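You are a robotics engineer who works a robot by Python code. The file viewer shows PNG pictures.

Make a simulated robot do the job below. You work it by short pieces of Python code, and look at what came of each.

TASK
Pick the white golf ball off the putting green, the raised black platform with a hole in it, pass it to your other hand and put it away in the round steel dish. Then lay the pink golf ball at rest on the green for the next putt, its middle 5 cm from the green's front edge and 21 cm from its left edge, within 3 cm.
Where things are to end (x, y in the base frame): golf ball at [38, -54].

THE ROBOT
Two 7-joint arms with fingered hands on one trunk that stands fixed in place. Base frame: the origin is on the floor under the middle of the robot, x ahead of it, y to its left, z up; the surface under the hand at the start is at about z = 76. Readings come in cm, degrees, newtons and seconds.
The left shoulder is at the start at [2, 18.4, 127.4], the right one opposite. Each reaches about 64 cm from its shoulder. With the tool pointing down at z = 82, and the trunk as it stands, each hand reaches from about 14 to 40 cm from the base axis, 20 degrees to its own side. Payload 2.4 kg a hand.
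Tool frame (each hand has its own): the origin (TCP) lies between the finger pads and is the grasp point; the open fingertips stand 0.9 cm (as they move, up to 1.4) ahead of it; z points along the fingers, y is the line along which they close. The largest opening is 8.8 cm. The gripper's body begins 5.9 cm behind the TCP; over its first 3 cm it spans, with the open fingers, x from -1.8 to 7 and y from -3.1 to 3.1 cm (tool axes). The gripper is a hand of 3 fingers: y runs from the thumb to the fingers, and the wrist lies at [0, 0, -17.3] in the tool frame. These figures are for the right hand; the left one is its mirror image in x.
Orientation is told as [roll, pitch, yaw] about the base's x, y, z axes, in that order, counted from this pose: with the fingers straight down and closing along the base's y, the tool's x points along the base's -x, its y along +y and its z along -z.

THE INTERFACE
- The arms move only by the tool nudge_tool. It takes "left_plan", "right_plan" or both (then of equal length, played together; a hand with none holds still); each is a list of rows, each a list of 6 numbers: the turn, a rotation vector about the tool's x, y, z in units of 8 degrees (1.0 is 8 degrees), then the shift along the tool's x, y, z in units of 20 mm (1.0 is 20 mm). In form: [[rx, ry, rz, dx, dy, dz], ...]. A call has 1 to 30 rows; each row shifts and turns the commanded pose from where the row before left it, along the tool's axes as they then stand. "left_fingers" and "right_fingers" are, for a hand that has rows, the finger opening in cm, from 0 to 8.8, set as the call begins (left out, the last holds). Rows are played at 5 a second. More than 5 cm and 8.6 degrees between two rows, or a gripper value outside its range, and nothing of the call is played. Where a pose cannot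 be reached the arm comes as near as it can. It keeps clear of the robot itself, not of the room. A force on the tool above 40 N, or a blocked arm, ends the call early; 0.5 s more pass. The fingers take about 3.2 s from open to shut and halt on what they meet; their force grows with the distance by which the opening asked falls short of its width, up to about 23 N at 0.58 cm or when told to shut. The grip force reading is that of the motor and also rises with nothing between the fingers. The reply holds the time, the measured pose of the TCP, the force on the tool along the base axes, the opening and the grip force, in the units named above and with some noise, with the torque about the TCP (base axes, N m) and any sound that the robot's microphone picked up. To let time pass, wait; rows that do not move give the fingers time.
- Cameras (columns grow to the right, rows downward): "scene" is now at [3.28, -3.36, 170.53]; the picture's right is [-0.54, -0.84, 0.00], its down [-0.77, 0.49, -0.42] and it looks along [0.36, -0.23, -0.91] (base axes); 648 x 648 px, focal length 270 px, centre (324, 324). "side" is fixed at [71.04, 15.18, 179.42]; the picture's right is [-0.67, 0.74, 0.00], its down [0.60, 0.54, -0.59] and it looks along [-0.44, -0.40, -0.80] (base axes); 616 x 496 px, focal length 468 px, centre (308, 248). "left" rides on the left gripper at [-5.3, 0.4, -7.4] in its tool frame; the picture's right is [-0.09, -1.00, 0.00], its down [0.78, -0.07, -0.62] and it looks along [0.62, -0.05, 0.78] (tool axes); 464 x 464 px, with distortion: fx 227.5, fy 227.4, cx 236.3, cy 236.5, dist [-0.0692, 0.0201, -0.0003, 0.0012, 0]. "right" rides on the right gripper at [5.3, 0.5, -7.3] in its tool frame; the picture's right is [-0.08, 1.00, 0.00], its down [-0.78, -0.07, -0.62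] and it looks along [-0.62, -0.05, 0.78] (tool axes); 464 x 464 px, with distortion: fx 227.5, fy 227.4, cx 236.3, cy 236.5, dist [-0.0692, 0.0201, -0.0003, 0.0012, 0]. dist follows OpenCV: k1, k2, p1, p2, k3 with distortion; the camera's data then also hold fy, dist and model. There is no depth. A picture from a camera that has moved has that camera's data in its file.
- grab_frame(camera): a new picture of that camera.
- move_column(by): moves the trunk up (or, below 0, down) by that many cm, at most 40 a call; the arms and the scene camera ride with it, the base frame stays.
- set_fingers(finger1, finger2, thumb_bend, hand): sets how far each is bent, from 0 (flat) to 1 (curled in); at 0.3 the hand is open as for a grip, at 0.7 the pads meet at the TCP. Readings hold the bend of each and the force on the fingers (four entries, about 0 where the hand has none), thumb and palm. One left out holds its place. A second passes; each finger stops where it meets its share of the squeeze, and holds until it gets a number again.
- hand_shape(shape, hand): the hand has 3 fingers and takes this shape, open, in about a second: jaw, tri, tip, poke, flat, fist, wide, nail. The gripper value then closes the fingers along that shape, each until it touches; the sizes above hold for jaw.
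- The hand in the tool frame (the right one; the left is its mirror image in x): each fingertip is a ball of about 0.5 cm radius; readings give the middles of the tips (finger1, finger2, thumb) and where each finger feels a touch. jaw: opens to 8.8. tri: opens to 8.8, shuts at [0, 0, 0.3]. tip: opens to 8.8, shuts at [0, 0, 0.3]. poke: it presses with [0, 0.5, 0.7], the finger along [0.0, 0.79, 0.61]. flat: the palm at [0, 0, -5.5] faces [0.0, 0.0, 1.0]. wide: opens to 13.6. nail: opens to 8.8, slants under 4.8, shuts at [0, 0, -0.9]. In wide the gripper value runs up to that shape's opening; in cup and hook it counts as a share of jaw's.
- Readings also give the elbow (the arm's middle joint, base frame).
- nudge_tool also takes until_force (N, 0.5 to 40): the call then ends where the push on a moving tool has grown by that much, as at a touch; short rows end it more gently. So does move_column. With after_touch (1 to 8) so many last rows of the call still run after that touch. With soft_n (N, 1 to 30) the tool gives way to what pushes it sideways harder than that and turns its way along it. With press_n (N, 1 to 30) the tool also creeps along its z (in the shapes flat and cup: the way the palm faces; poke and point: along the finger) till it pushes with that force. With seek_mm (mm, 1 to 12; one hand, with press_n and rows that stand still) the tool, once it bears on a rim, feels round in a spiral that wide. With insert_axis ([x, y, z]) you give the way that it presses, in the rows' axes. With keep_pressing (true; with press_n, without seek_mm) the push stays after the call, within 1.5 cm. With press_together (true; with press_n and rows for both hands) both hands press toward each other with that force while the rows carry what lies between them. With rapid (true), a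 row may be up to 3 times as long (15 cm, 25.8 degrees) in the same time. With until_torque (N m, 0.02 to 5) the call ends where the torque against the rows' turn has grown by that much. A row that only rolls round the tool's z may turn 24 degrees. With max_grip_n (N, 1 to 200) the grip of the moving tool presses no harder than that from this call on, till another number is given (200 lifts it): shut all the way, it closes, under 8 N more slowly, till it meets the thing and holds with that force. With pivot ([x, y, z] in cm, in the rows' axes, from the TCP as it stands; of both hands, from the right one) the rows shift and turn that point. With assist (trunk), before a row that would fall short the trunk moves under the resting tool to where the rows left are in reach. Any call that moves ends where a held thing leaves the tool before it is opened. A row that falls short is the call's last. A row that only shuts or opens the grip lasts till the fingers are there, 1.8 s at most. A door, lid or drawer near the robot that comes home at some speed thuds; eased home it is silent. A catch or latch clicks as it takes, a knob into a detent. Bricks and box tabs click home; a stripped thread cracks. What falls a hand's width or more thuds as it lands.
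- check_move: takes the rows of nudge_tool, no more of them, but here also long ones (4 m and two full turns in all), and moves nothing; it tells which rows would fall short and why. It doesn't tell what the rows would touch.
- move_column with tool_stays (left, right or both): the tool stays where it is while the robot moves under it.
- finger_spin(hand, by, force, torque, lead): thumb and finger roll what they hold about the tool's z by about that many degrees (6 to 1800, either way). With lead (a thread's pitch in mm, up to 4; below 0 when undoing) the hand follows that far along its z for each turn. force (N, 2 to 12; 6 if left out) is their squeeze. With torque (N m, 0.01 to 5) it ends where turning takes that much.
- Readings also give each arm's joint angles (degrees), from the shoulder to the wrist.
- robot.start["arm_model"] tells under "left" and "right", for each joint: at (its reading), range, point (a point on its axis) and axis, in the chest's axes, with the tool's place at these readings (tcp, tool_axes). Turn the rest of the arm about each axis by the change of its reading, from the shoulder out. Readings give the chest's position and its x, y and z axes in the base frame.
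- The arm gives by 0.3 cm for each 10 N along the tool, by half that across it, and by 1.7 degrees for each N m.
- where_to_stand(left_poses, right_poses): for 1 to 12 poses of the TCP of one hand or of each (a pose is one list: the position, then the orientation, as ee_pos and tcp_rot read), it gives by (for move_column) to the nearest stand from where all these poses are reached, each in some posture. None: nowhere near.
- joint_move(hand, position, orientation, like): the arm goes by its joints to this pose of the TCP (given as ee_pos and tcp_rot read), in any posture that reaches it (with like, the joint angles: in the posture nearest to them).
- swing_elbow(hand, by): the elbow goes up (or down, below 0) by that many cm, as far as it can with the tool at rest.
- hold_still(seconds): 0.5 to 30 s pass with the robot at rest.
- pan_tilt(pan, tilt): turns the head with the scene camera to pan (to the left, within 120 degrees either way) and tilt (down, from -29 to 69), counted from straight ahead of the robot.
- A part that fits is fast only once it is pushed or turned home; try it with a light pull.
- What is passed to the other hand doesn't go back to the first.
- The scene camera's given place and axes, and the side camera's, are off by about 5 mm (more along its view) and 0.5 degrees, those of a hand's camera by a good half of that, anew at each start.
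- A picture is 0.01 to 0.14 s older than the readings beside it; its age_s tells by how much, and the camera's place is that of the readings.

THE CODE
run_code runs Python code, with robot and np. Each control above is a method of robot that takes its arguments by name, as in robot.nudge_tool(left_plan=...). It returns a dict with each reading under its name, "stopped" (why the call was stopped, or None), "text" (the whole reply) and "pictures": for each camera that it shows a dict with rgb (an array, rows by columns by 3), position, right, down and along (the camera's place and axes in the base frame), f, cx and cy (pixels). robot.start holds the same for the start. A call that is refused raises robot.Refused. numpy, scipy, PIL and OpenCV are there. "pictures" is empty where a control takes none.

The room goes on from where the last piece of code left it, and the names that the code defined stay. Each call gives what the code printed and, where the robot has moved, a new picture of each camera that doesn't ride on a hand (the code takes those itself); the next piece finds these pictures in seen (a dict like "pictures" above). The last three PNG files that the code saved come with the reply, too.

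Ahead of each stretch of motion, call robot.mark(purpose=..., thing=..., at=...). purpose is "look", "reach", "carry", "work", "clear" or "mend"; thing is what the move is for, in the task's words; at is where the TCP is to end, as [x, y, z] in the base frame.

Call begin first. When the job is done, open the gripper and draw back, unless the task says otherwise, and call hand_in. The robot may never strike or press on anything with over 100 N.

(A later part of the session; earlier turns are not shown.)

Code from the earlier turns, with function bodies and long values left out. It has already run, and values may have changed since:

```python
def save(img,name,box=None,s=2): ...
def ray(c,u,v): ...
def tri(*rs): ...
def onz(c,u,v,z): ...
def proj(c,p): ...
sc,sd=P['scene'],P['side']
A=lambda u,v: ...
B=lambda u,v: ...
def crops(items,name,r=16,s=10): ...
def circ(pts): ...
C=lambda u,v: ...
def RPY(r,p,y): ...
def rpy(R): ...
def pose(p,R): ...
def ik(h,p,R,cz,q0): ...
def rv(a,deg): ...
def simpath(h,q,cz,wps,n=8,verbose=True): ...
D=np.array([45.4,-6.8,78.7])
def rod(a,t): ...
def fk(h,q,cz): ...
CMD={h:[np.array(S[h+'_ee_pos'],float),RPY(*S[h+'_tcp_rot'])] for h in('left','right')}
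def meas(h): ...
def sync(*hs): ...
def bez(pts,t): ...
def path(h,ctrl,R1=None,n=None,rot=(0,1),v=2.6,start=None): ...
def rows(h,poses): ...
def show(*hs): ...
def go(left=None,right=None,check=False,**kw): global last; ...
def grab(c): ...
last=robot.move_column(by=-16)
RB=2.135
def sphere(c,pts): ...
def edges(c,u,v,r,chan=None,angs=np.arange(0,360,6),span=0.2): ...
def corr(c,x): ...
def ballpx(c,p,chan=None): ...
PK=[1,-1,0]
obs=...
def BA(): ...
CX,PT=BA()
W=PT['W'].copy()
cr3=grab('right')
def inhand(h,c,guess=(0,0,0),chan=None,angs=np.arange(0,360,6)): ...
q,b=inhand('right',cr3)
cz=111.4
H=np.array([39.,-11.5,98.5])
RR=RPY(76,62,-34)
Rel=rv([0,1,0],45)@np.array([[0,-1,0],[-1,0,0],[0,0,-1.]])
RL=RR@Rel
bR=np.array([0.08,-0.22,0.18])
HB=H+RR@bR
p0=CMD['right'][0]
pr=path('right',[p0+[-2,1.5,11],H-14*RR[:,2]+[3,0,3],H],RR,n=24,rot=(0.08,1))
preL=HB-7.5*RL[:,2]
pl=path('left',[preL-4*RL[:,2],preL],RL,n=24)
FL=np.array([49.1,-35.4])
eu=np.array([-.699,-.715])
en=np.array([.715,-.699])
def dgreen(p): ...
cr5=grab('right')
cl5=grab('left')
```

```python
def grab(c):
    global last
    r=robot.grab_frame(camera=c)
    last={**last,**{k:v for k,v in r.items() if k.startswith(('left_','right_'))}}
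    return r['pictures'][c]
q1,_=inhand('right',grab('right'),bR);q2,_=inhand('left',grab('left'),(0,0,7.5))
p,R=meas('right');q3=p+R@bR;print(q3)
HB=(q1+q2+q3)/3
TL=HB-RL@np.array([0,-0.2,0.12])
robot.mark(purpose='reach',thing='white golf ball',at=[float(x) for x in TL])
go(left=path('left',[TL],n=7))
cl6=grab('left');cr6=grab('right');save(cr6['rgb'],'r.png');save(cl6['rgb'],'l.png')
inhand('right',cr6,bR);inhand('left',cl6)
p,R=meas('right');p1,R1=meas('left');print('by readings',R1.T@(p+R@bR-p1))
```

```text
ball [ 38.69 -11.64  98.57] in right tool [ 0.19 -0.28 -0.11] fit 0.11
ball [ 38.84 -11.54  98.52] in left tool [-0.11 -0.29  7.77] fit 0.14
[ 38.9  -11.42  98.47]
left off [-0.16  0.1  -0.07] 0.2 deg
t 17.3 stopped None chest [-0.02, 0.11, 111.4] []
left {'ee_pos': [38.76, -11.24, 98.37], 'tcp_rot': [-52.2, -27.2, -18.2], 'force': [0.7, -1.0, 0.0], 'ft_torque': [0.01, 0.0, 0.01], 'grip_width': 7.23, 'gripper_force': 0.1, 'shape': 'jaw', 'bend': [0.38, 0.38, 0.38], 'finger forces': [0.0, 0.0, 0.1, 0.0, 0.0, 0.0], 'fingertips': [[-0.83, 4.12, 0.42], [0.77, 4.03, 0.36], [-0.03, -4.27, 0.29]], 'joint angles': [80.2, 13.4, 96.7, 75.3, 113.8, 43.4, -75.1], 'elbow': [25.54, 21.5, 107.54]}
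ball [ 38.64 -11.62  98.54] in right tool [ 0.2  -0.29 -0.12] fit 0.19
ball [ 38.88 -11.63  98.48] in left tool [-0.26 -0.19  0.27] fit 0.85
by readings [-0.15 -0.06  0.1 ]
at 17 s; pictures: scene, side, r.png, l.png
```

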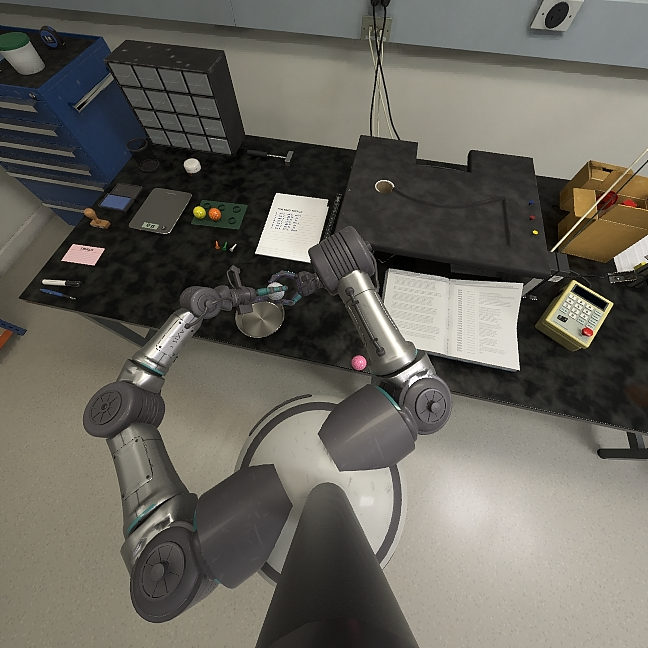

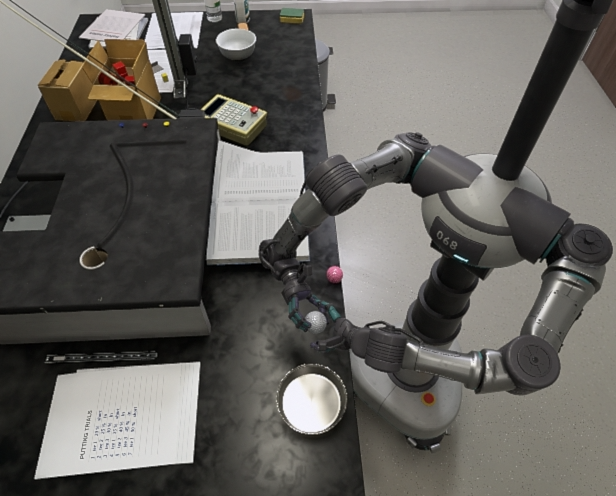

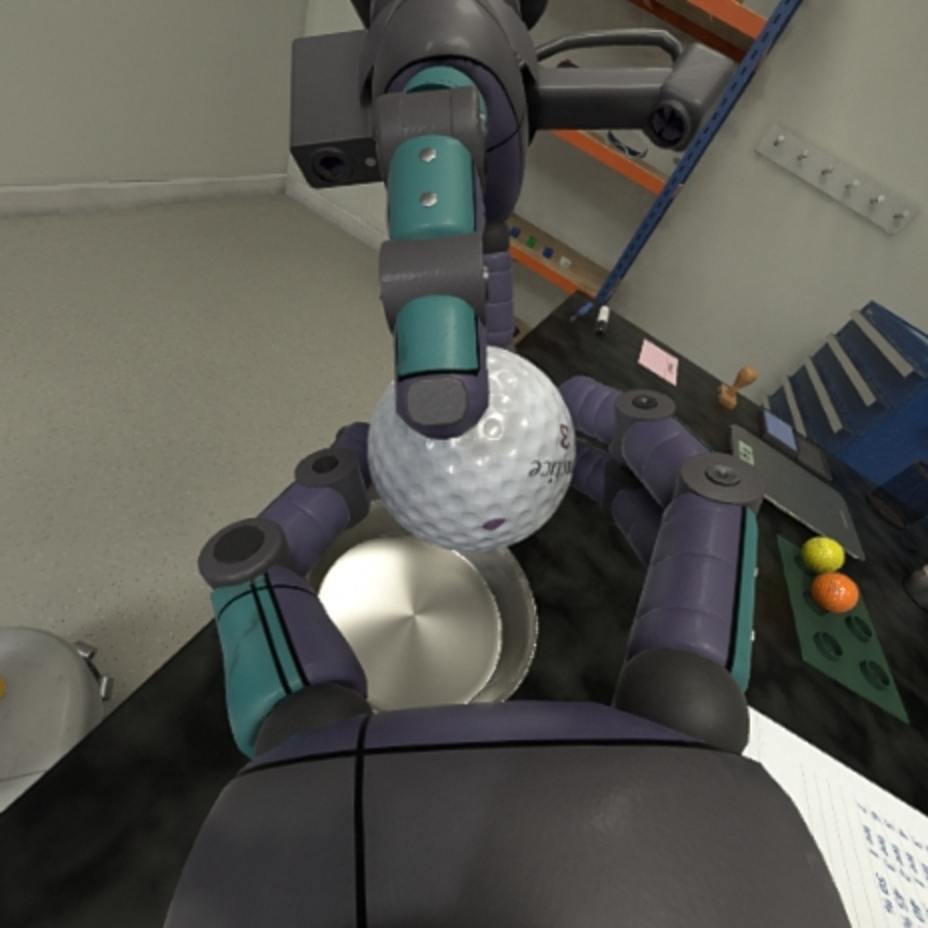

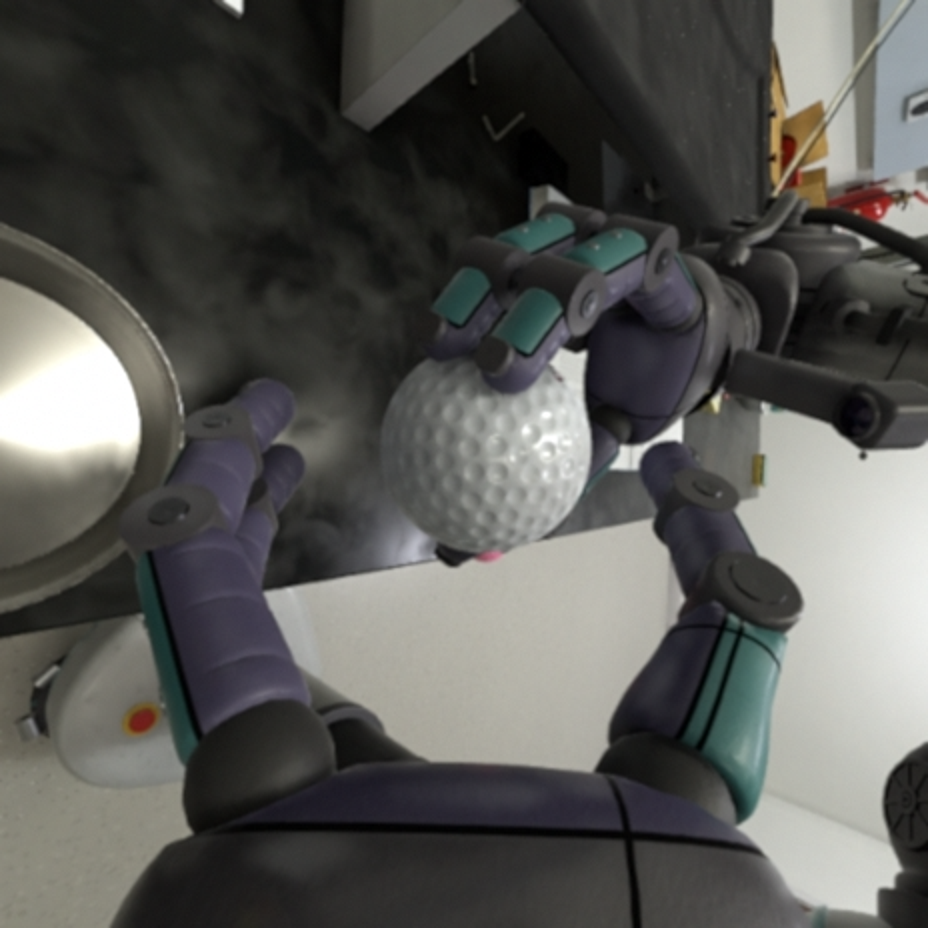

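```python
TL=TL+RL@np.array([-0.13,0,0.05])
go(left=[(TL,RL)]*3,left_fingers=0,max_grip_n=10)
show('right')
cl7=grab('left');cr7=grab('right');save(cr7['rgb'],'r.png');save(cl7['rgb'],'l.png')
```

```text
left off [-0.07  0.05 -0.24] 0.2 deg
t 18.4 stopped None chest [-0.02, 0.1, 111.4] []
left {'ee_pos': [38.96, -11.37, 98.24], 'tcp_rot': [-52.2, -27.2, -18.2], 'force': [0.6, -0.9, 0.8], 'mean force': [-0.03, 0.16, -0.05], 'ft_torque': [-0.01, 0.02, 0.02], 'grip_width': 5.56, 'gripper_force': 0.0, 'shape': 'jaw', 'bend': [0.47, 0.47, 0.43], 'finger forces': [0.0, 0.0, 0.0, 0.1, 0.0, 0.0], 'fingertips': [[-0.82, 3.16, 0.36], [0.84, 3.11, 0.42], [-0.05, -3.42, 0.29]], 'joint angles': [80.2, 12.9, 96.9, 74.5, 114.0, 43.7, -75.5], 'elbow': [25.88, 21.27, 107.79]}
t 18.4 stopped None chest [-0.02, 0.1, 111.4] []
right {'ee_pos': [39.01, -11.64, 98.48], 'tcp_rot': [75.6, 61.8, -34.2], 'force': [0.6, -0.2, 0.1], 'mean force': [0.06, 0.19, -0.43], 'ft_torque': [0.01, 0.0, -0.04], 'grip_width': 3.55, 'gripper_force': 10.2, 'shape': 'jaw', 'bend': [0.56, 0.56, 0.52], 'finger forces': [5.1, 4.6, 0.1, 0.1, 9.7, 0.0], 'fingertips': [[0.85, 2.09, 0.29], [-0.74, 2.02, 0.24], [-0.07, -2.73, 0.33]], 'touch': [[0.76, 1.76, 0.3], [-0.74, 1.68, 0.27], [-0.04, -2.39, 0.19]], 'joint angles': [115.8, 0.8, -20.9, 99.1, -75.7, 97.1, 84.1], 'elbow': [24.63, -19.84, 119.48]}
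at 19 s; pictures: scene, side, r.png, l.png
```

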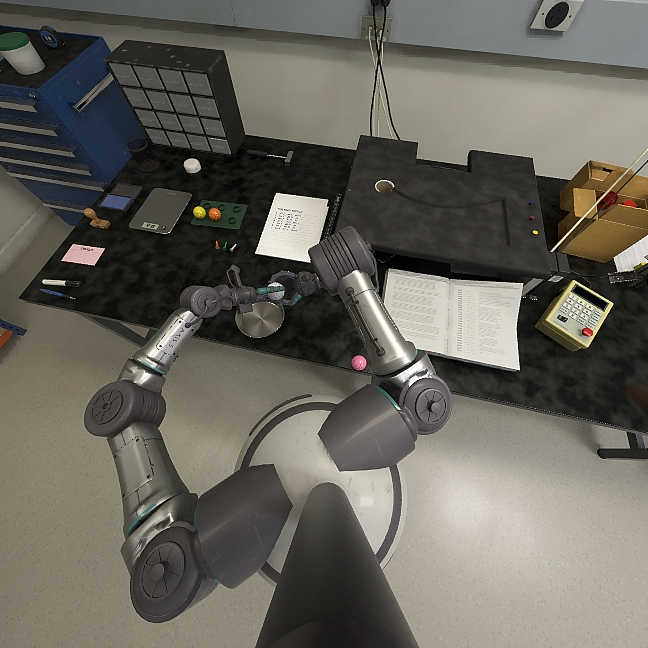

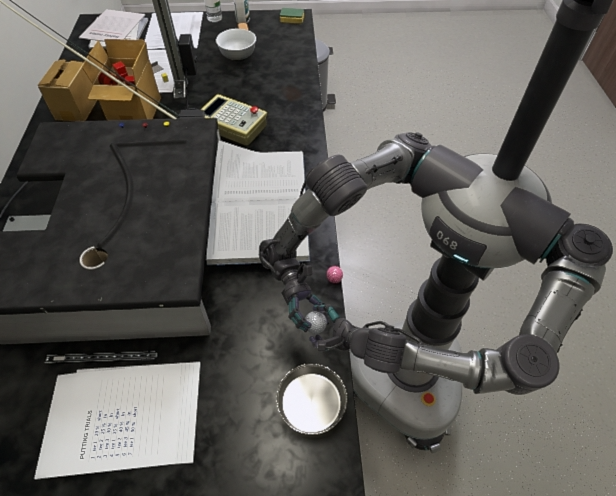

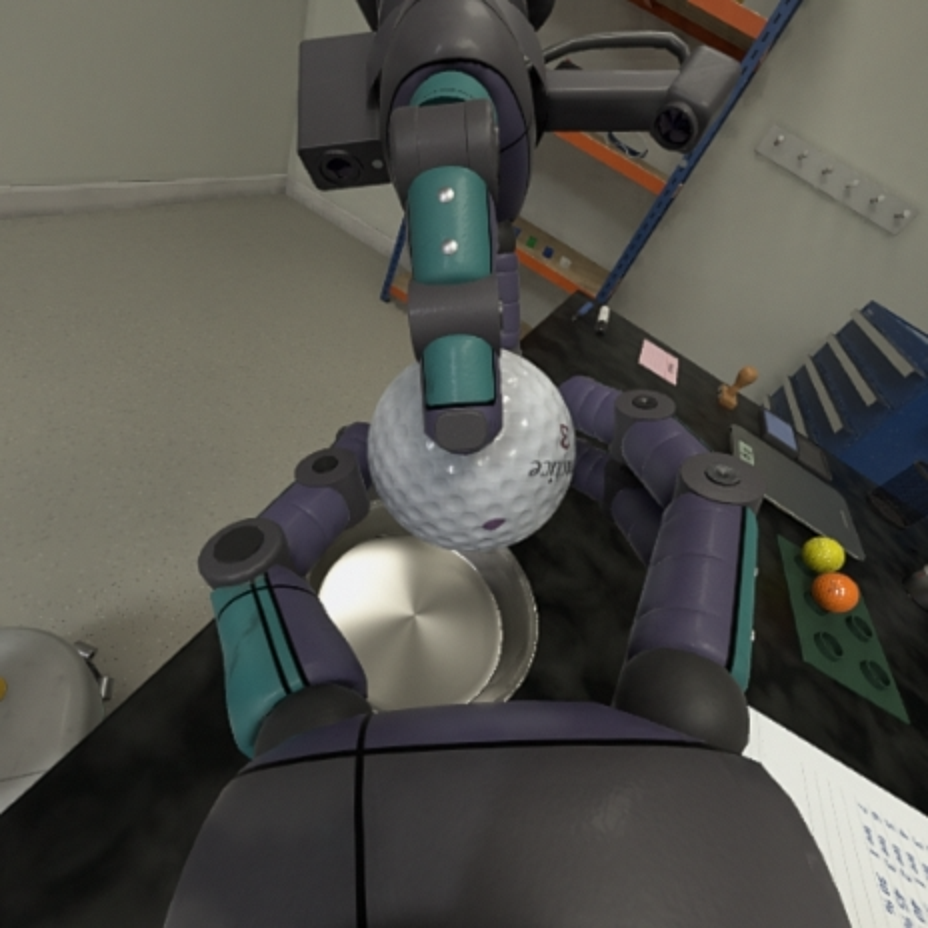

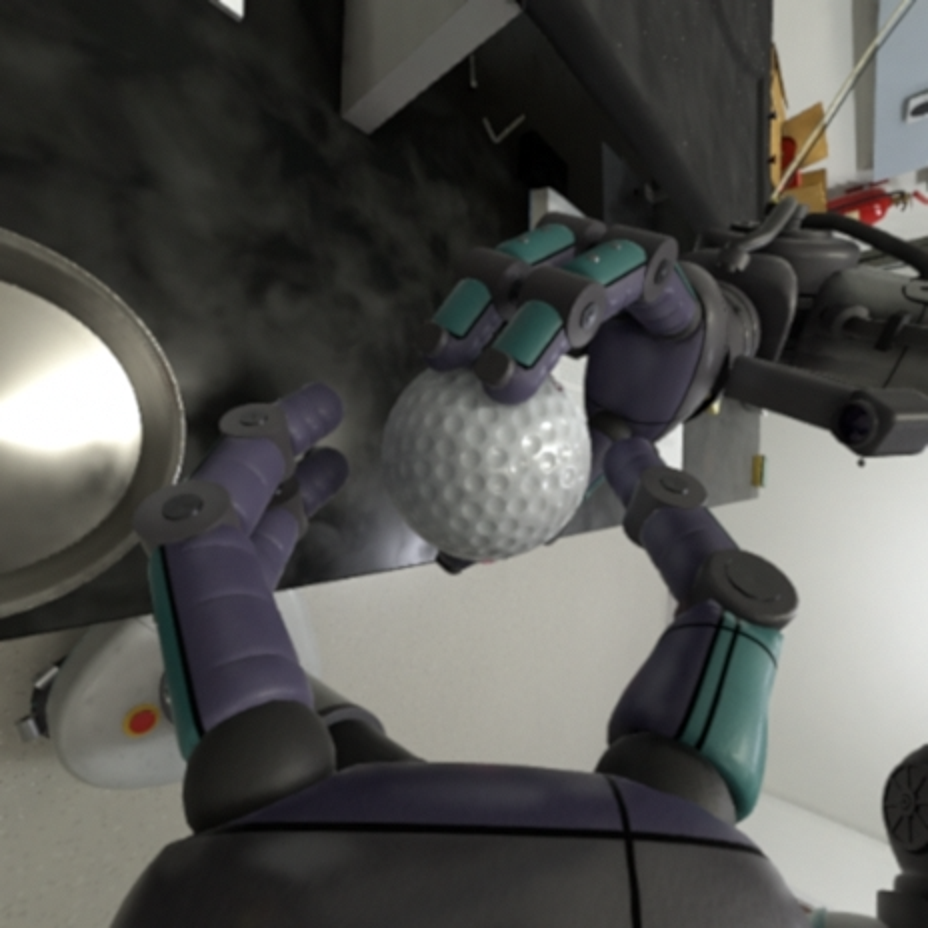

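```python
last=robot.hold_still(seconds=0.5);show('left','right')
cl7=grab('left');save(cl7['rgb'],'l.png')
```

```text
t 19.5 stopped None chest [-0.02, 0.1, 111.4] []
left {'ee_pos': [38.95, -11.38, 98.24], 'tcp_rot': [-52.2, -27.2, -18.2], 'force': [-0.2, -0.7, 0.4], 'mean force': [0.44, -0.03, 0.15], 'ft_torque': [-0.03, -0.01, -0.01], 'grip_width': 3.68, 'gripper_force': 10.0, 'shape': 'jaw', 'bend': [0.56, 0.55, 0.51], 'finger forces': [3.4, 3.4, 0.0, 0.0, 7.3, 0.0], 'fingertips': [[-0.84, 2.13, 0.39], [0.8, 2.09, 0.38], [-0.02, -2.69, 0.25]], 'touch': [[-0.63, 1.73, 0.45], [0.69, 1.78, 0.33], [0.03, -2.4, 0.32]], 'joint angles': [80.2, 12.9, 96.9, 74.5, 114.0, 43.7, -75.5], 'elbow': [25.47, 21.41, 107.44]}
right {'ee_pos': [39.01, -11.64, 98.48], 'tcp_rot': [75.6, 61.8, -34.3], 'force': [-0.1, 0.1, -0.7], 'mean force': [-0.15, -0.45, -0.28], 'ft_torque': [0.0, -0.04, 0.0], 'grip_width': 3.55, 'gripper_force': 9.7, 'shape': 'jaw', 'bend': [0.56, 0.56, 0.52], 'finger forces': [5.0, 4.8, 0.0, 0.0, 9.9, 0.2], 'fingertips': [[0.85, 2.09, 0.29], [-0.74, 2.02, 0.24], [-0.07, -2.73, 0.33]], 'touch': [[0.71, 1.77, 0.35], [-0.72, 1.7, 0.31], [-0.03, -2.27, 0.26]], 'joint angles': [115.8, 0.8, -20.9, 99.1, -75.6, 97.1, 84.1], 'elbow': [24.63, -19.84, 119.48]}
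at 20 s; pictures: scene, side, l.png
```

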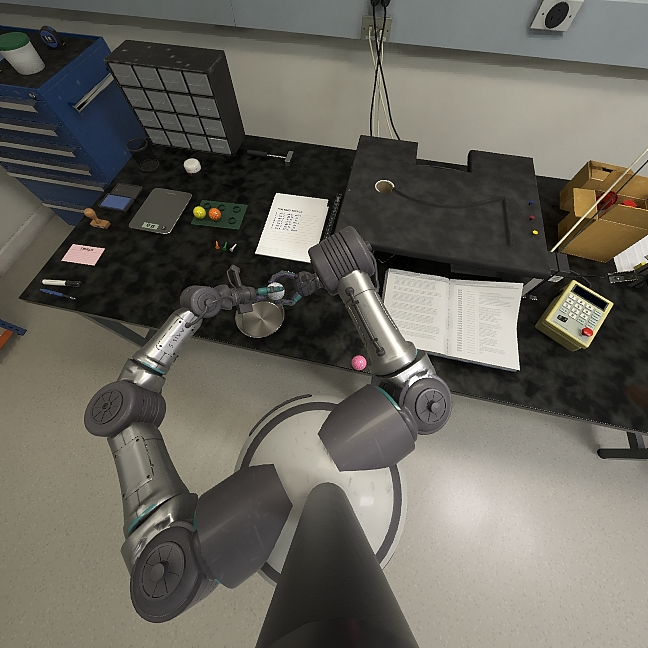

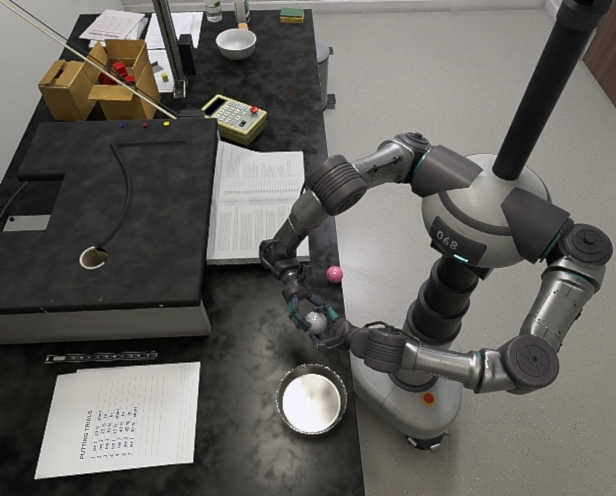

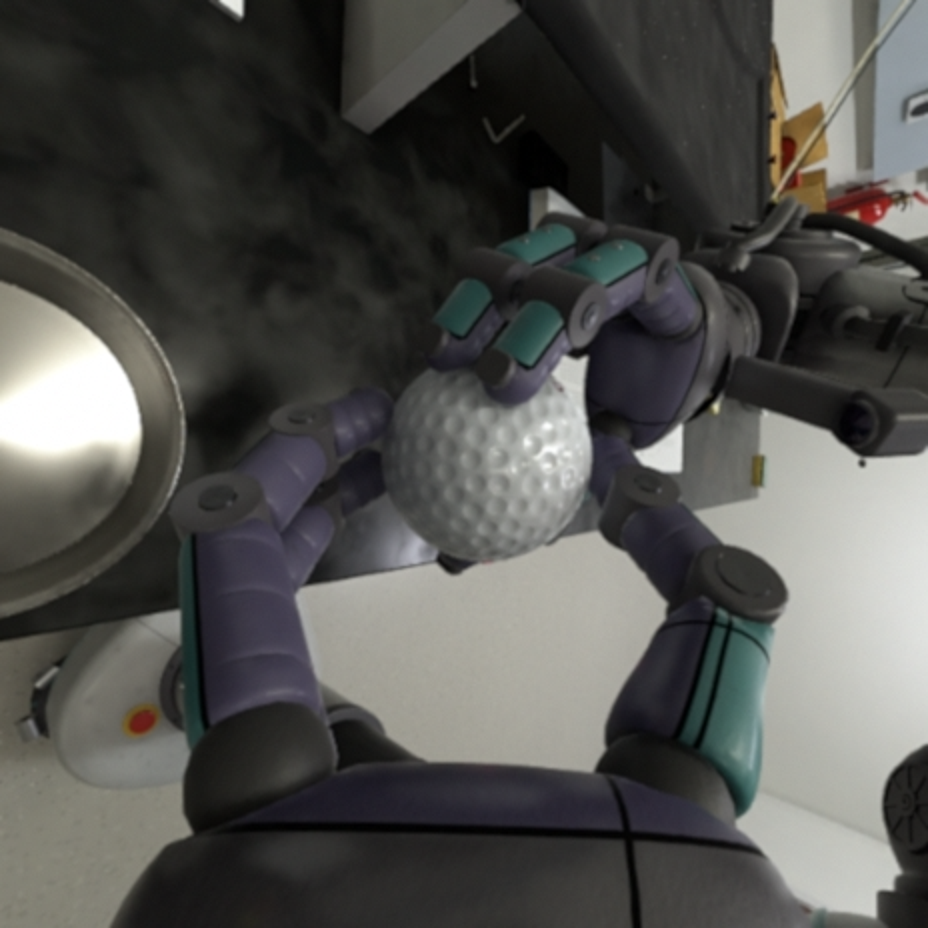

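```python
sc2=seen['scene']
obs+=[('d','right',cr5,B(415,622),1.),('K','left',cl5,ballpx(cl5,PT['K'],PK),.5)]
CX,PT=BA()
c=corr(cl5,CX['left'])
for z in (76.2,76.6,77): print(z,circ([onz(c,*B(*q),z) for q in [(5,224),(100,236),(170,280),(208,365),(180,435),(100,464),(10,450)]]))
for z in (79,80,81): print(z,circ([onz(c,*B(*q),z) for q in [(5,173),(100,187),(200,253),(244,360),(100,487),(10,476)]]))
K=PT['K'].copy();D=np.r_[PT['d'][:2],76.5+RB]
Rk=RPY(0,15,-58);Rd=RPY(0,-38,-35)
bL=np.array([0,-0.25,0.2])
preK=K-Rk@np.array([0,-0.25,7.5])
p0=CMD['right'][0]
pr=path('right',[p0-13*RR[:,2],preK-9*Rk[:,2],preK],Rk,n=24,rot=(0.15,1))
preD=D-Rd@bL+[0,0,1.8]
pl=[tuple(CMD['left'])]*7+path('left',[preD+[0,0,11],preD],Rd,n=17,rot=(0,.85))
print([np.linalg.norm(np.array(rows(h,x))[:,:3],axis=1).max()*8 for h,x in(('right',pr),('left',pl))])
go(left=pl+[(preD-[0,0,1.3],Rd),(preD-[0,0,2.6],Rd)],right=pr+[(preK+3.7*Rk[:,2],Rk),(preK+7.4*Rk[:,2],Rk)],check=True)
simpath('right',last['right_joint angles'],cz,[(str(i),*x) for i,x in enumerate(pr)][3::4],n=2)
```

```text
{'scene': array([-0.11,  0.08,  0.6 , -0.22, -0.02,  0.1 ]), 'side': array([ 0.07, -0.07, -0.05, -0.1 ,  0.12, -0.03]), 'right': array([-0.29, -0.01, -0.65, -0.03,  0.03, -0.14]), 'left': array([ 0.07, -0.25, -0.23,  0.21,  0.06, -0.05])} rms 0.361896502815584
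K [ 17.07 -23.97  78.11] [0.13 0.11 0.2 ]
W [ 39.64 -50.44  94.98] [0.1  0.09 0.12]
b1 [ 18.85 -31.35  80.88] [0.14 0.12 0.21]
b2 [ 37.28 -49.95  81.26] [0.19 0.17 0.25]
b3 [ -8.9  -59.05  81.25] [0.16 0.21 0.39]
b4 [  9.11 -75.77  87.33] [0.17 0.35 0.4 ]
d [45.48 -6.54 76.59] [0.15 0.14 0.29]
h [ 58.1  -61.44  92.97] [0.18 0.17 0.2 ]
76.2 [45.47 -6.74  6.53]
76.6 [45.44 -6.66  6.45]
77 [45.42 -6.58  6.37]
79 [45.54 -6.85  7.75]
80 [45.47 -6.63  7.49]
81 [45.4  -6.4   7.23]
[np.float64(4.671522314645269), np.float64(4.01553602429271)]
every row is in reach
left fingertips at the last pose, as now bent (base frame): [[47.4, -4.9, 78.1], [46.3, -4.1, 77.1], [44.1, -8.4, 77.7]]
right fingertips at the last pose, as now bent (base frame): [[18.6, -22.1, 78.1], [19.4, -23.5, 77.7], [15.0, -25.3, 77.9]]
right 3 [116.   4. -24. 101. -79. 100.  83.] err 0.00 margin 15 elbow [ 24. -21. 120.] turn 0
right 7 [119.   5. -37. 104. -92. 102.  78.] err 0.00 margin 13 elbow [ 24. -22. 121.] turn 13
right 11 [ 120.    1.  -48.  110. -104.   98.   68.] err 0.00 margin 14 elbow [ 24. -21. 122.] turn 19
right 15 [ 117.   -5.  -54.  120. -107.   86.   56.] err 0.00 margin 18 elbow [ 24. -19. 121.] turn 19
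right 19 [110. -14. -52. 130. -97.  70.  45.] err 0.00 margin 9 elbow [ 25. -15. 118.] turn 18
right 23 [105. -19. -48. 132. -89.  63.  43.] err 0.00 margin 4 elbow [ 25. -12. 116.] turn 8
at 20 s; pictures: scene, side
```

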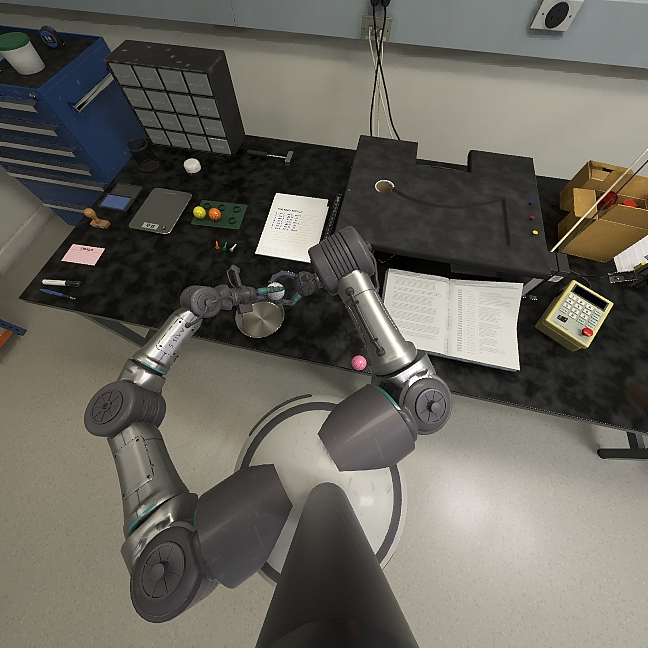

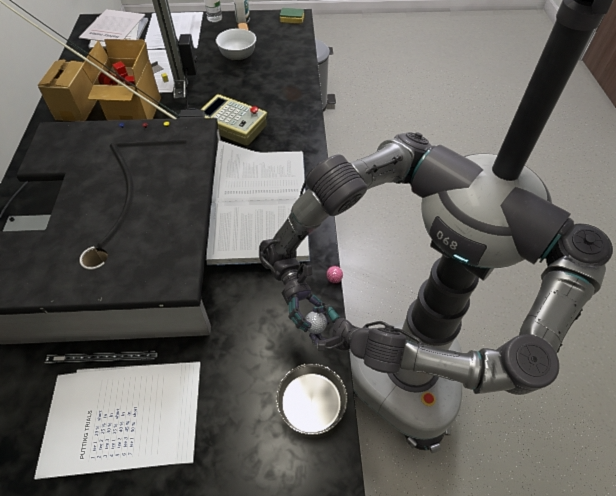

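```python
robot.mark(purpose='clear',thing='white golf ball',at=[float(x) for x in CMD['right'][0]])
go(right=[tuple(CMD['right'])],right_fingers=7.2);show('left')
ff=last['left_finger forces']
if last['right_grip_width']>5.5 and min(ff[0],ff[1],ff[4])>2 and last['left_grip_width']>3.3:
    robot.mark(purpose='carry',thing='white golf ball',at=[float(x) for x in D-Rd@bL])
    go(left=pl,right=pr)
cl8=grab('left');cr8=grab('right');save(cr8['rgb'],'r.png');save(cl8['rgb'],'l.png')
```

```text
right off [ 0.01 -0.14 -0.01] 0.3 deg
t 21.3 stopped None chest [-0.02, 0.1, 111.4] []
right {'ee_pos': [39.01, -11.64, 98.49], 'tcp_rot': [75.6, 61.8, -34.2], 'force': [-0.4, 0.1, 0.3], 'mean force': [0.07, 0.22, -0.23], 'ft_torque': [-0.03, -0.03, 0.0], 'grip_width': 7.24, 'gripper_force': 0.0, 'shape': 'jaw', 'bend': [0.38, 0.37, 0.37], 'finger forces': [0.1, 0.0, 0.0, 0.0, 0.0, 0.0], 'fingertips': [[0.71, 4.11, 0.41], [-0.89, 4.09, 0.36], [0.09, -4.15, 0.35]], 'joint angles': [115.8, 0.8, -20.9, 99.1, -75.7, 97.1, 84.1], 'elbow': [24.63, -19.84, 119.48]}
t 21.3 stopped None chest [-0.02, 0.1, 111.4] []
left {'ee_pos': [38.96, -11.37, 98.23], 'tcp_rot': [-52.2, -27.2, -18.2], 'force': [0.4, -1.2, -0.1], 'mean force': [0.01, -0.25, 0.07], 'ft_torque': [0.01, 0.0, 0.01], 'grip_width': 3.62, 'gripper_force': 10.0, 'shape': 'jaw', 'bend': [0.56, 0.56, 0.51], 'finger forces': [4.7, 5.3, 0.0, 0.0, 9.5, 0.0], 'fingertips': [[-0.84, 2.13, 0.39], [0.8, 2.09, 0.38], [-0.02, -2.69, 0.25]], 'touch': [[-0.78, 1.82, 0.33], [0.76, 1.87, 0.26], [0.07, -2.47, 0.24]], 'joint angles': [80.2, 12.9, 96.9, 74.5, 114.0, 43.7, -75.5], 'elbow': [25.57, 21.08, 107.3]}
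left off [ 0.04  0.19 -0.09] 0.3 deg
right off [0.07 0.04 0.04] 0.1 deg
t 26.7 stopped None chest [0.06, -0.08, 111.36] []
left {'ee_pos': [45.56, -6.08, 80.5], 'tcp_rot': [0.0, -37.7, -34.9], 'force': [-0.1, 0.7, 0.3], 'ft_torque': [-0.01, -0.04, 0.02], 'grip_width': 3.62, 'gripper_force': 10.5, 'shape': 'jaw', 'bend': [0.56, 0.56, 0.51], 'finger forces': [4.6, 5.1, 0.0, 0.0, 9.5, 0.0], 'fingertips': [[-0.77, 2.06, 0.31], [0.8, 2.09, 0.38], [-0.02, -2.69, 0.25]], 'touch': [[-0.72, 1.7, 0.37], [0.65, 1.77, 0.31], [-0.02, -2.35, 0.32]], 'joint angles': [76.7, -1.2, 64.0, 56.7, 61.2, 30.2, -41.6], 'elbow': [25.08, 15.28, 104.9]}
right {'ee_pos': [18.38, -25.44, 85.4], 'tcp_rot': [0.1, 14.9, -58.0], 'force': [-0.3, 0.9, -0.4], 'ft_torque': [0.01, 0.04, 0.01], 'grip_width': 7.25, 'gripper_force': 0.1, 'shape': 'jaw', 'bend': [0.38, 0.37, 0.37], 'finger forces': [0.0, 0.0, 0.0, 0.0, 0.1, 0.1], 'fingertips': [[0.71, 4.11, 0.41], [-0.89, 4.09, 0.36], [0.09, -4.15, 0.35]], 'joint angles': [114.2, -10.5, -39.2, 132.2, -93.7, 49.8, 43.2], 'elbow': [24.32, -15.81, 119.24]}
at 27 s; pictures: scene, side, r.png, l.png
```

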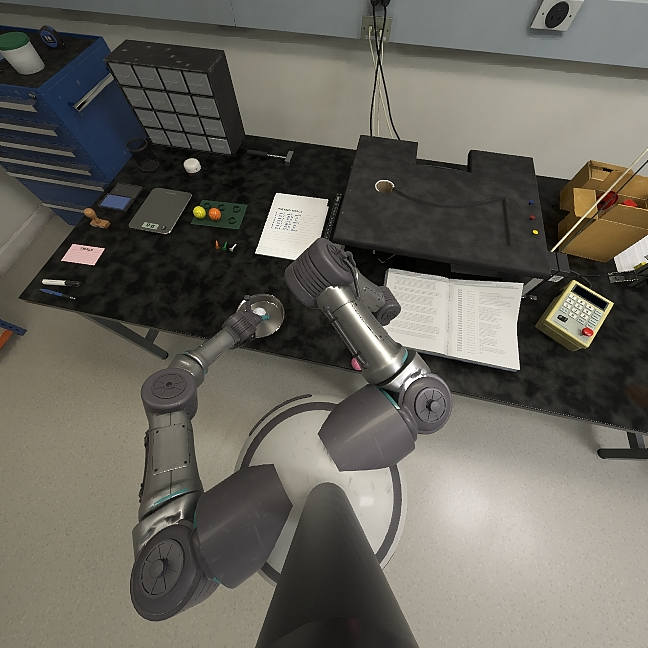

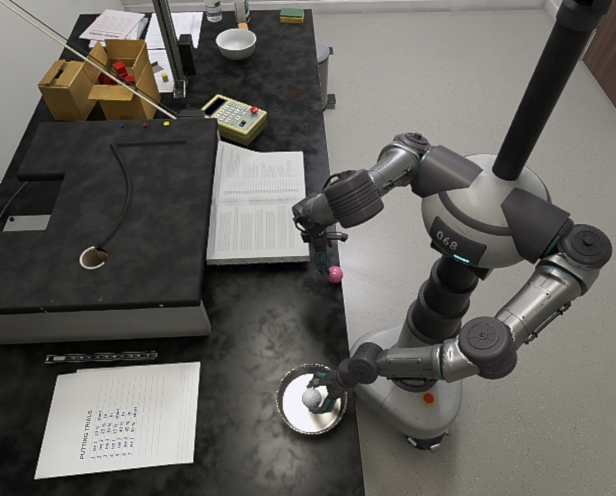

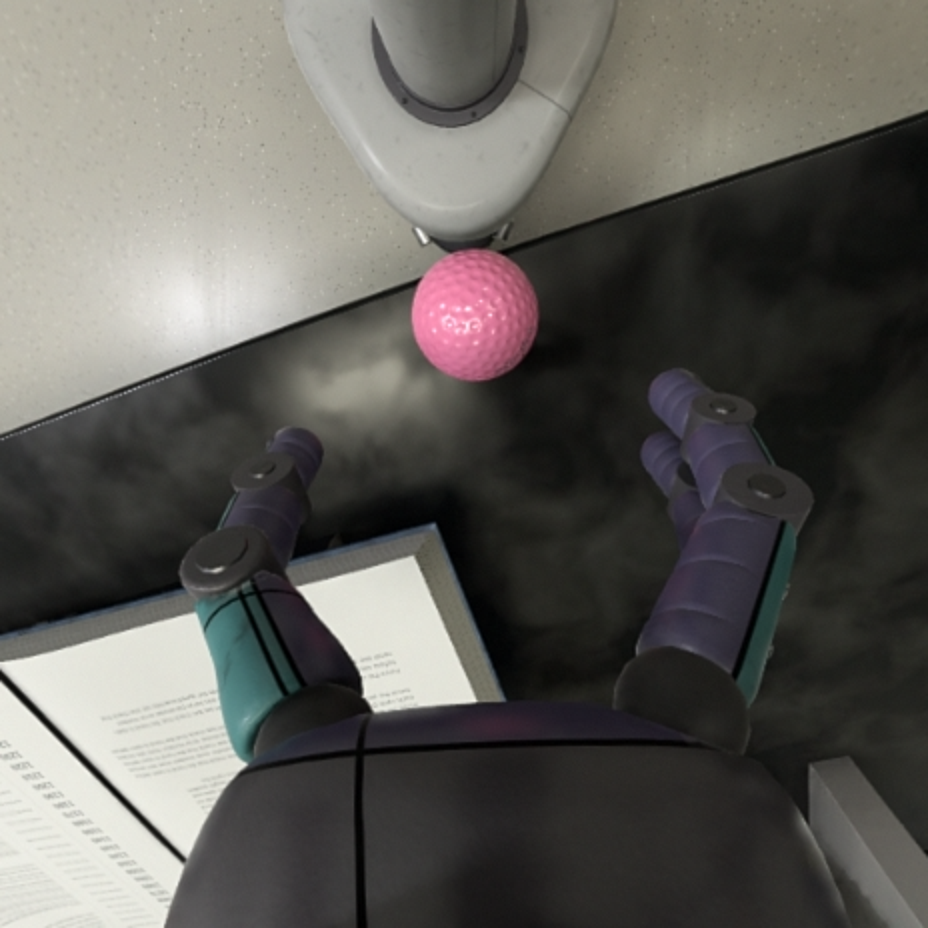

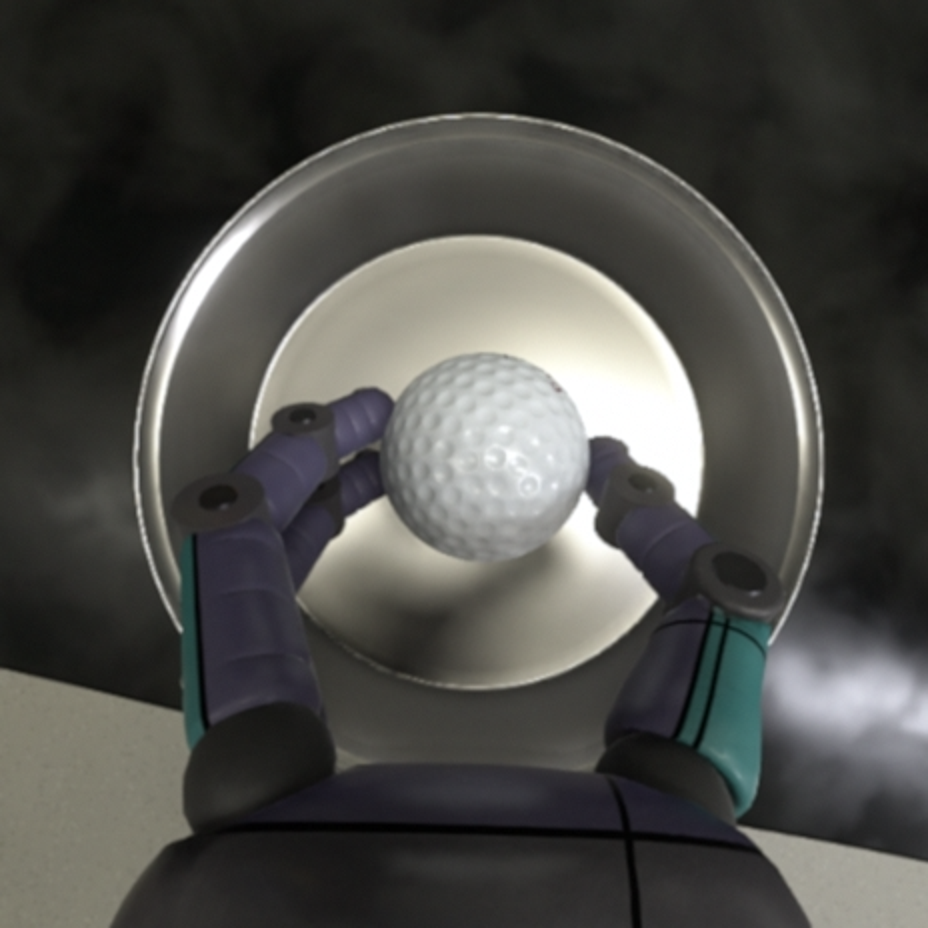

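```python
inhand('left',cl8)
c=corr(cl8,CX['left'])
for z in (76.2,76.6,77): print(z,circ([onz(c,*B(*q),z) for q in [(478,236),(252,440),(703,460),(478,688),(320,297),(630,292),(640,622)]]))
p0=CMD['left'][0]
dz=np.cumsum([0.4,0.4,0.3,0.2]+[0.12]*12)
go(left=[(p0-[0,0,d],Rd) for d in dz],until_force=2.0)
cl9=grab('left');save(cl9['rgb'],'l.png');inhand('left',cl9)
```

```text
ball [45.37 -6.71 79.44] in left tool [ 0.49 -0.63  0.96] fit 2.07
76.2 [45.37 -6.76  6.87]
76.6 [45.39 -6.73  6.67]
77 [45.4  -6.7   6.47]
left off [-0.02  0.17  1.93] 0.2 deg
t 27.9 stopped stopped in row 4 (left hand): the force on the tool changed by as much as was asked; the commanded pose now lies on the row's line, as far along as the tool got chest [0.04, -0.07, 111.35] []
left {'ee_pos': [45.5, -6.1, 79.78], 'tcp_rot': [-0.1, -37.8, -34.9], 'force': [-1.0, 0.6, 1.0], 'ft_torque': [-0.01, -0.02, 0.0], 'grip_width': 3.62, 'gripper_force': 10.1, 'shape': 'jaw', 'bend': [0.56, 0.56, 0.51], 'finger forces': [4.7, 5.1, 0.0, 0.1, 9.8, 0.0], 'fingertips': [[-0.77, 2.06, 0.31], [0.8, 2.09, 0.38], [-0.02, -2.69, 0.25]], 'touch': [[-0.69, 1.77, 0.3], [0.72, 1.82, 0.29], [0.06, -2.39, 0.29]], 'joint angles': [75.5, -1.7, 63.6, 55.3, 60.6, 29.3, -41.4], 'elbow': [24.68, 15.37, 104.19]}
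ball [45.62 -6.12 80.52] in left tool [-0.54  0.05 -0.52] fit 3.84
at 28 s; pictures: scene, side, l.png
```

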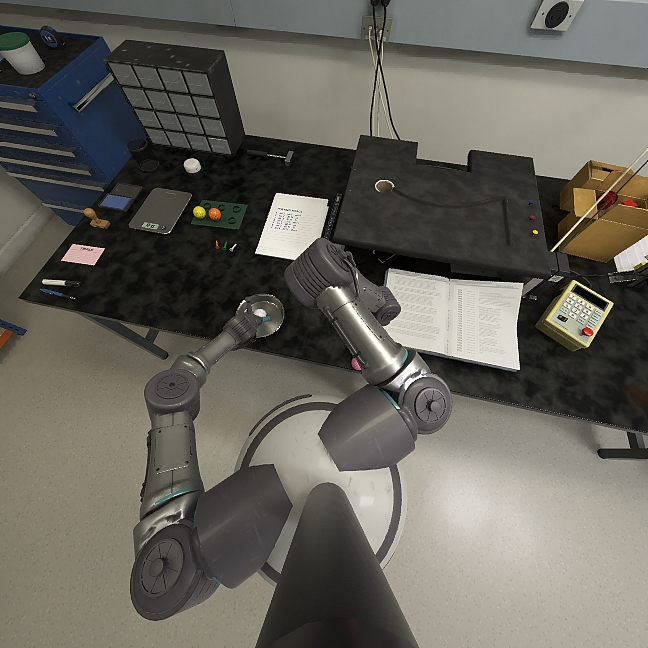

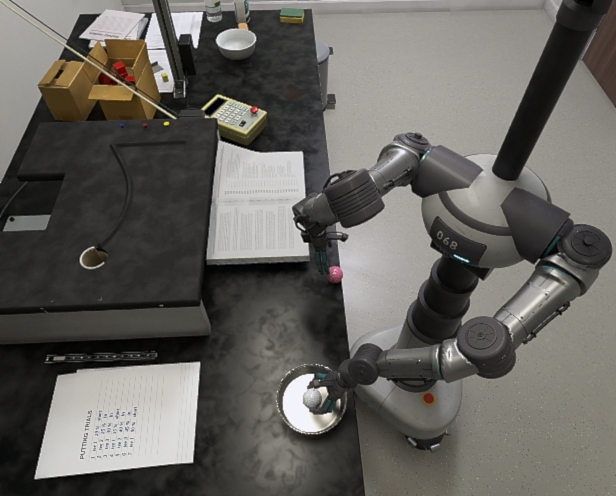

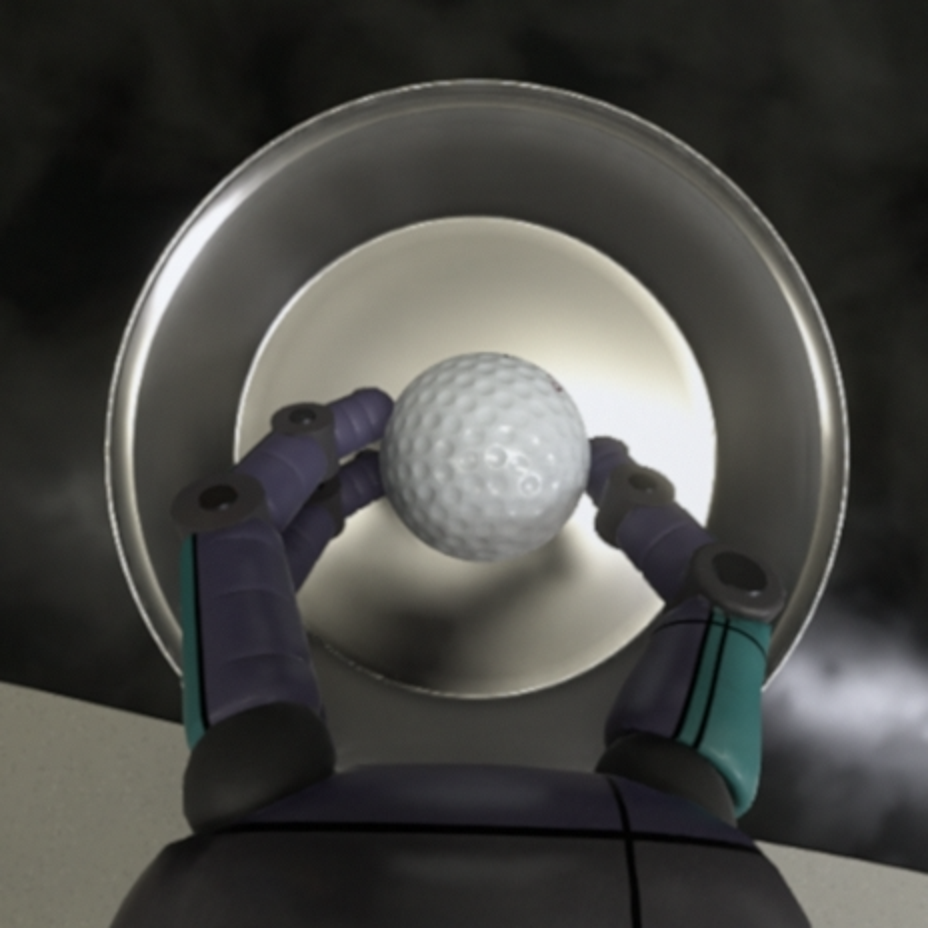

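```python
last=robot.hold_still(seconds=0.6);show('left');print(last['right_mean force'])
cl9=grab('left')
for nm,im,r in(('cl8',cl8,113),('cl9',cl9,120.5)):
    c=corr(im,CX['left']);E=edges(c,238.5,230,r,angs=np.r_[np.arange(190,360,8),np.arange(70,110,8)],span=.07)
    print(nm,c['position'],[circ([onz(c,*q,z) for q in E])[2].round(2) for z in (76.4,76.8,77.2,77.6)])
c=corr(sd,CX['side']);E=edges(c,311.7,403.3,29,angs=np.arange(160,380,8),span=.1)
print('side',[circ([onz(c,*q,z) for q in E]).round(2) for z in (76.4,76.8,77.2,77.6)])
c=corr(cl9,CX['left'])
print(sphere(c,[B(*q) for q in [(381,458),(590,458),(486,352),(486,561),(560,384),(412,531)]]))
```

```text
t 28.5 stopped None chest [0.04, -0.08, 111.36] []
left {'ee_pos': [45.5, -6.1, 79.79], 'tcp_rot': [-0.1, -37.8, -34.7], 'force': [0.3, 0.0, 0.5], 'mean force': [0.12, 0.04, 1.81], 'ft_torque': [-0.01, 0.03, -0.02], 'grip_width': 3.62, 'gripper_force': 9.7, 'shape': 'jaw', 'bend': [0.56, 0.56, 0.51], 'finger forces': [4.7, 5.3, 0.1, 0.0, 9.9, 0.0], 'fingertips': [[-0.77, 2.06, 0.31], [0.8, 2.09, 0.38], [-0.02, -2.69, 0.25]], 'touch': [[-0.72, 1.76, 0.32], [0.73, 1.79, 0.23], [-0.02, -2.44, 0.3]], 'joint angles': [75.6, -1.7, 63.6, 55.3, 60.6, 29.3, -41.4], 'elbow': [24.68, 15.37, 104.19]}
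[0.48, -0.15, -0.2]
cl8 [45.76 -5.78 89.71] [np.float64(6.79), np.float64(6.59), np.float64(6.38), np.float64(6.18)]
cl9 [45.68 -5.94 88.97] [np.float64(6.81), np.float64(6.59), np.float64(6.38), np.float64(6.16)]
side [array([45.19, -6.78,  6.42]), array([45.29, -6.69,  6.39]), array([45.39, -6.61,  6.37]), array([45.49, -6.52,  6.34])]
(array([45.48, -6.72, 79.48]), np.float64(0.05509063179929819))
at 28 s; pictures: scene, side
```

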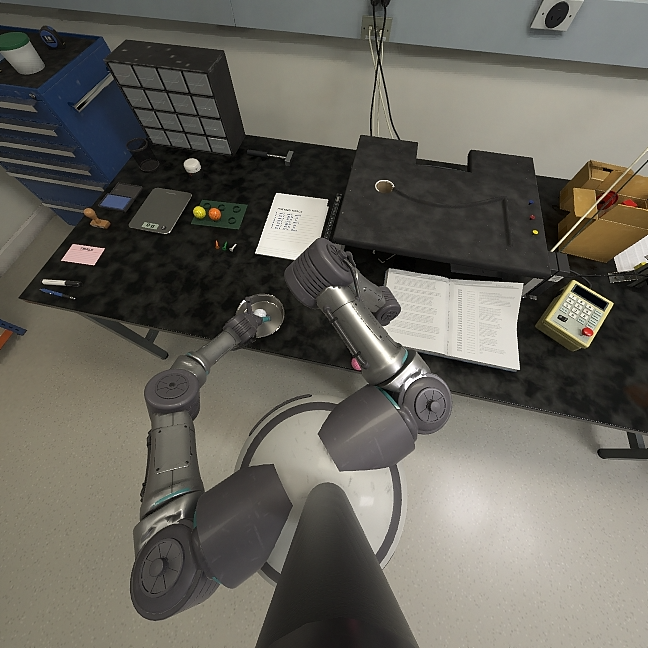

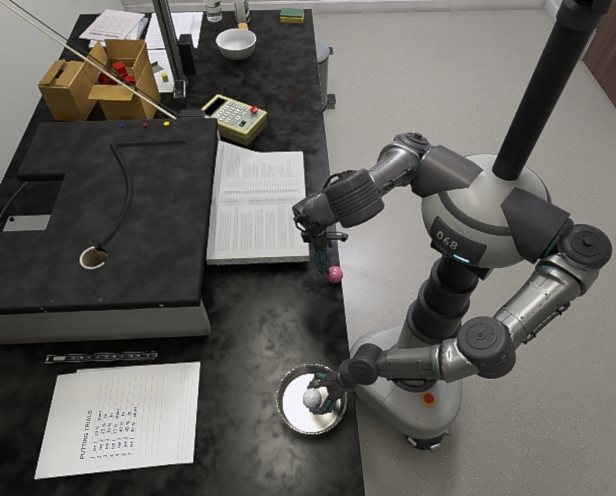

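```python
p0,R=CMD['left'];out=p0-8*R[:,2]+[0,0,8]
robot.mark(purpose='clear',thing='white golf ball',at=[float(x) for x in out])
go(left=[tuple(CMD['left'])],left_fingers=6.6)
go(left=path('left',[p0-4*R[:,2]+[0,0,4],out],n=9))
cl10=grab('left');save(cl10['rgb'],'l.png')
cr9=grab('right');Kq,_=inhand('right',cr9,(0,-.25,7.5),PK)
print(tri(ray(corr(cr9,CX['right']),*proj(corr(cr9,CX['right']),Kq)),*[ray(corr(o[2],CX[o[1]]),*o[3]) for o in obs if o[0]=='K']))
```

```text
left off [ 0.01 -0.01 -0.03] 0.2 deg
t 30.2 stopped None chest [0.05, -0.08, 111.35] []
left {'ee_pos': [45.51, -6.11, 79.75], 'tcp_rot': [-0.1, -37.8, -34.7], 'force': [-0.1, -0.1, 0.3], 'mean force': [-0.04, 0.12, 0.52], 'ft_torque': [-0.03, 0.01, -0.01], 'grip_width': 6.71, 'gripper_force': 0.1, 'shape': 'jaw', 'bend': [0.4, 0.4, 0.4], 'finger forces': [0.0, 0.0, 0.1, 0.0, 0.1, 0.0], 'fingertips': [[-0.85, 3.8, 0.42], [0.79, 3.81, 0.38], [-0.06, -3.97, 0.34]], 'joint angles': [75.5, -1.8, 63.6, 55.2, 60.7, 29.2, -41.5], 'elbow': [24.68, 15.37, 104.19]}
left off [0.11 0.   0.1 ] 0.2 deg
t 32.4 stopped None chest [0.05, -0.07, 111.31] []
left {'ee_pos': [41.6, -3.28, 94.2], 'tcp_rot': [-0.1, -37.8, -34.7], 'force': [0.0, 0.8, -0.1], 'ft_torque': [-0.01, 0.04, 0.0], 'grip_width': 6.76, 'gripper_force': 0.1, 'shape': 'jaw', 'bend': [0.4, 0.4, 0.4], 'finger forces': [0.1, 0.1, 0.1, 0.0, 0.0, 0.0], 'fingertips': [[-0.85, 3.8, 0.42], [0.79, 3.81, 0.38], [-0.06, -3.97, 0.34]], 'joint angles': [99.6, 16.3, 69.9, 96.1, 64.0, 47.3, -30.1], 'elbow': [25.51, 22.89, 114.59]}
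ball [ 17.05 -23.74  78.14] in right tool [ 0.25 -0.29  7.55] fit 0.12
(array([ 17.07, -23.93,  78.13]), [0.19, 0.06, 0.03, 0.06, 0.02, 0.05, 0.03])
at 32 s; pictures: scene, side, l.png
```

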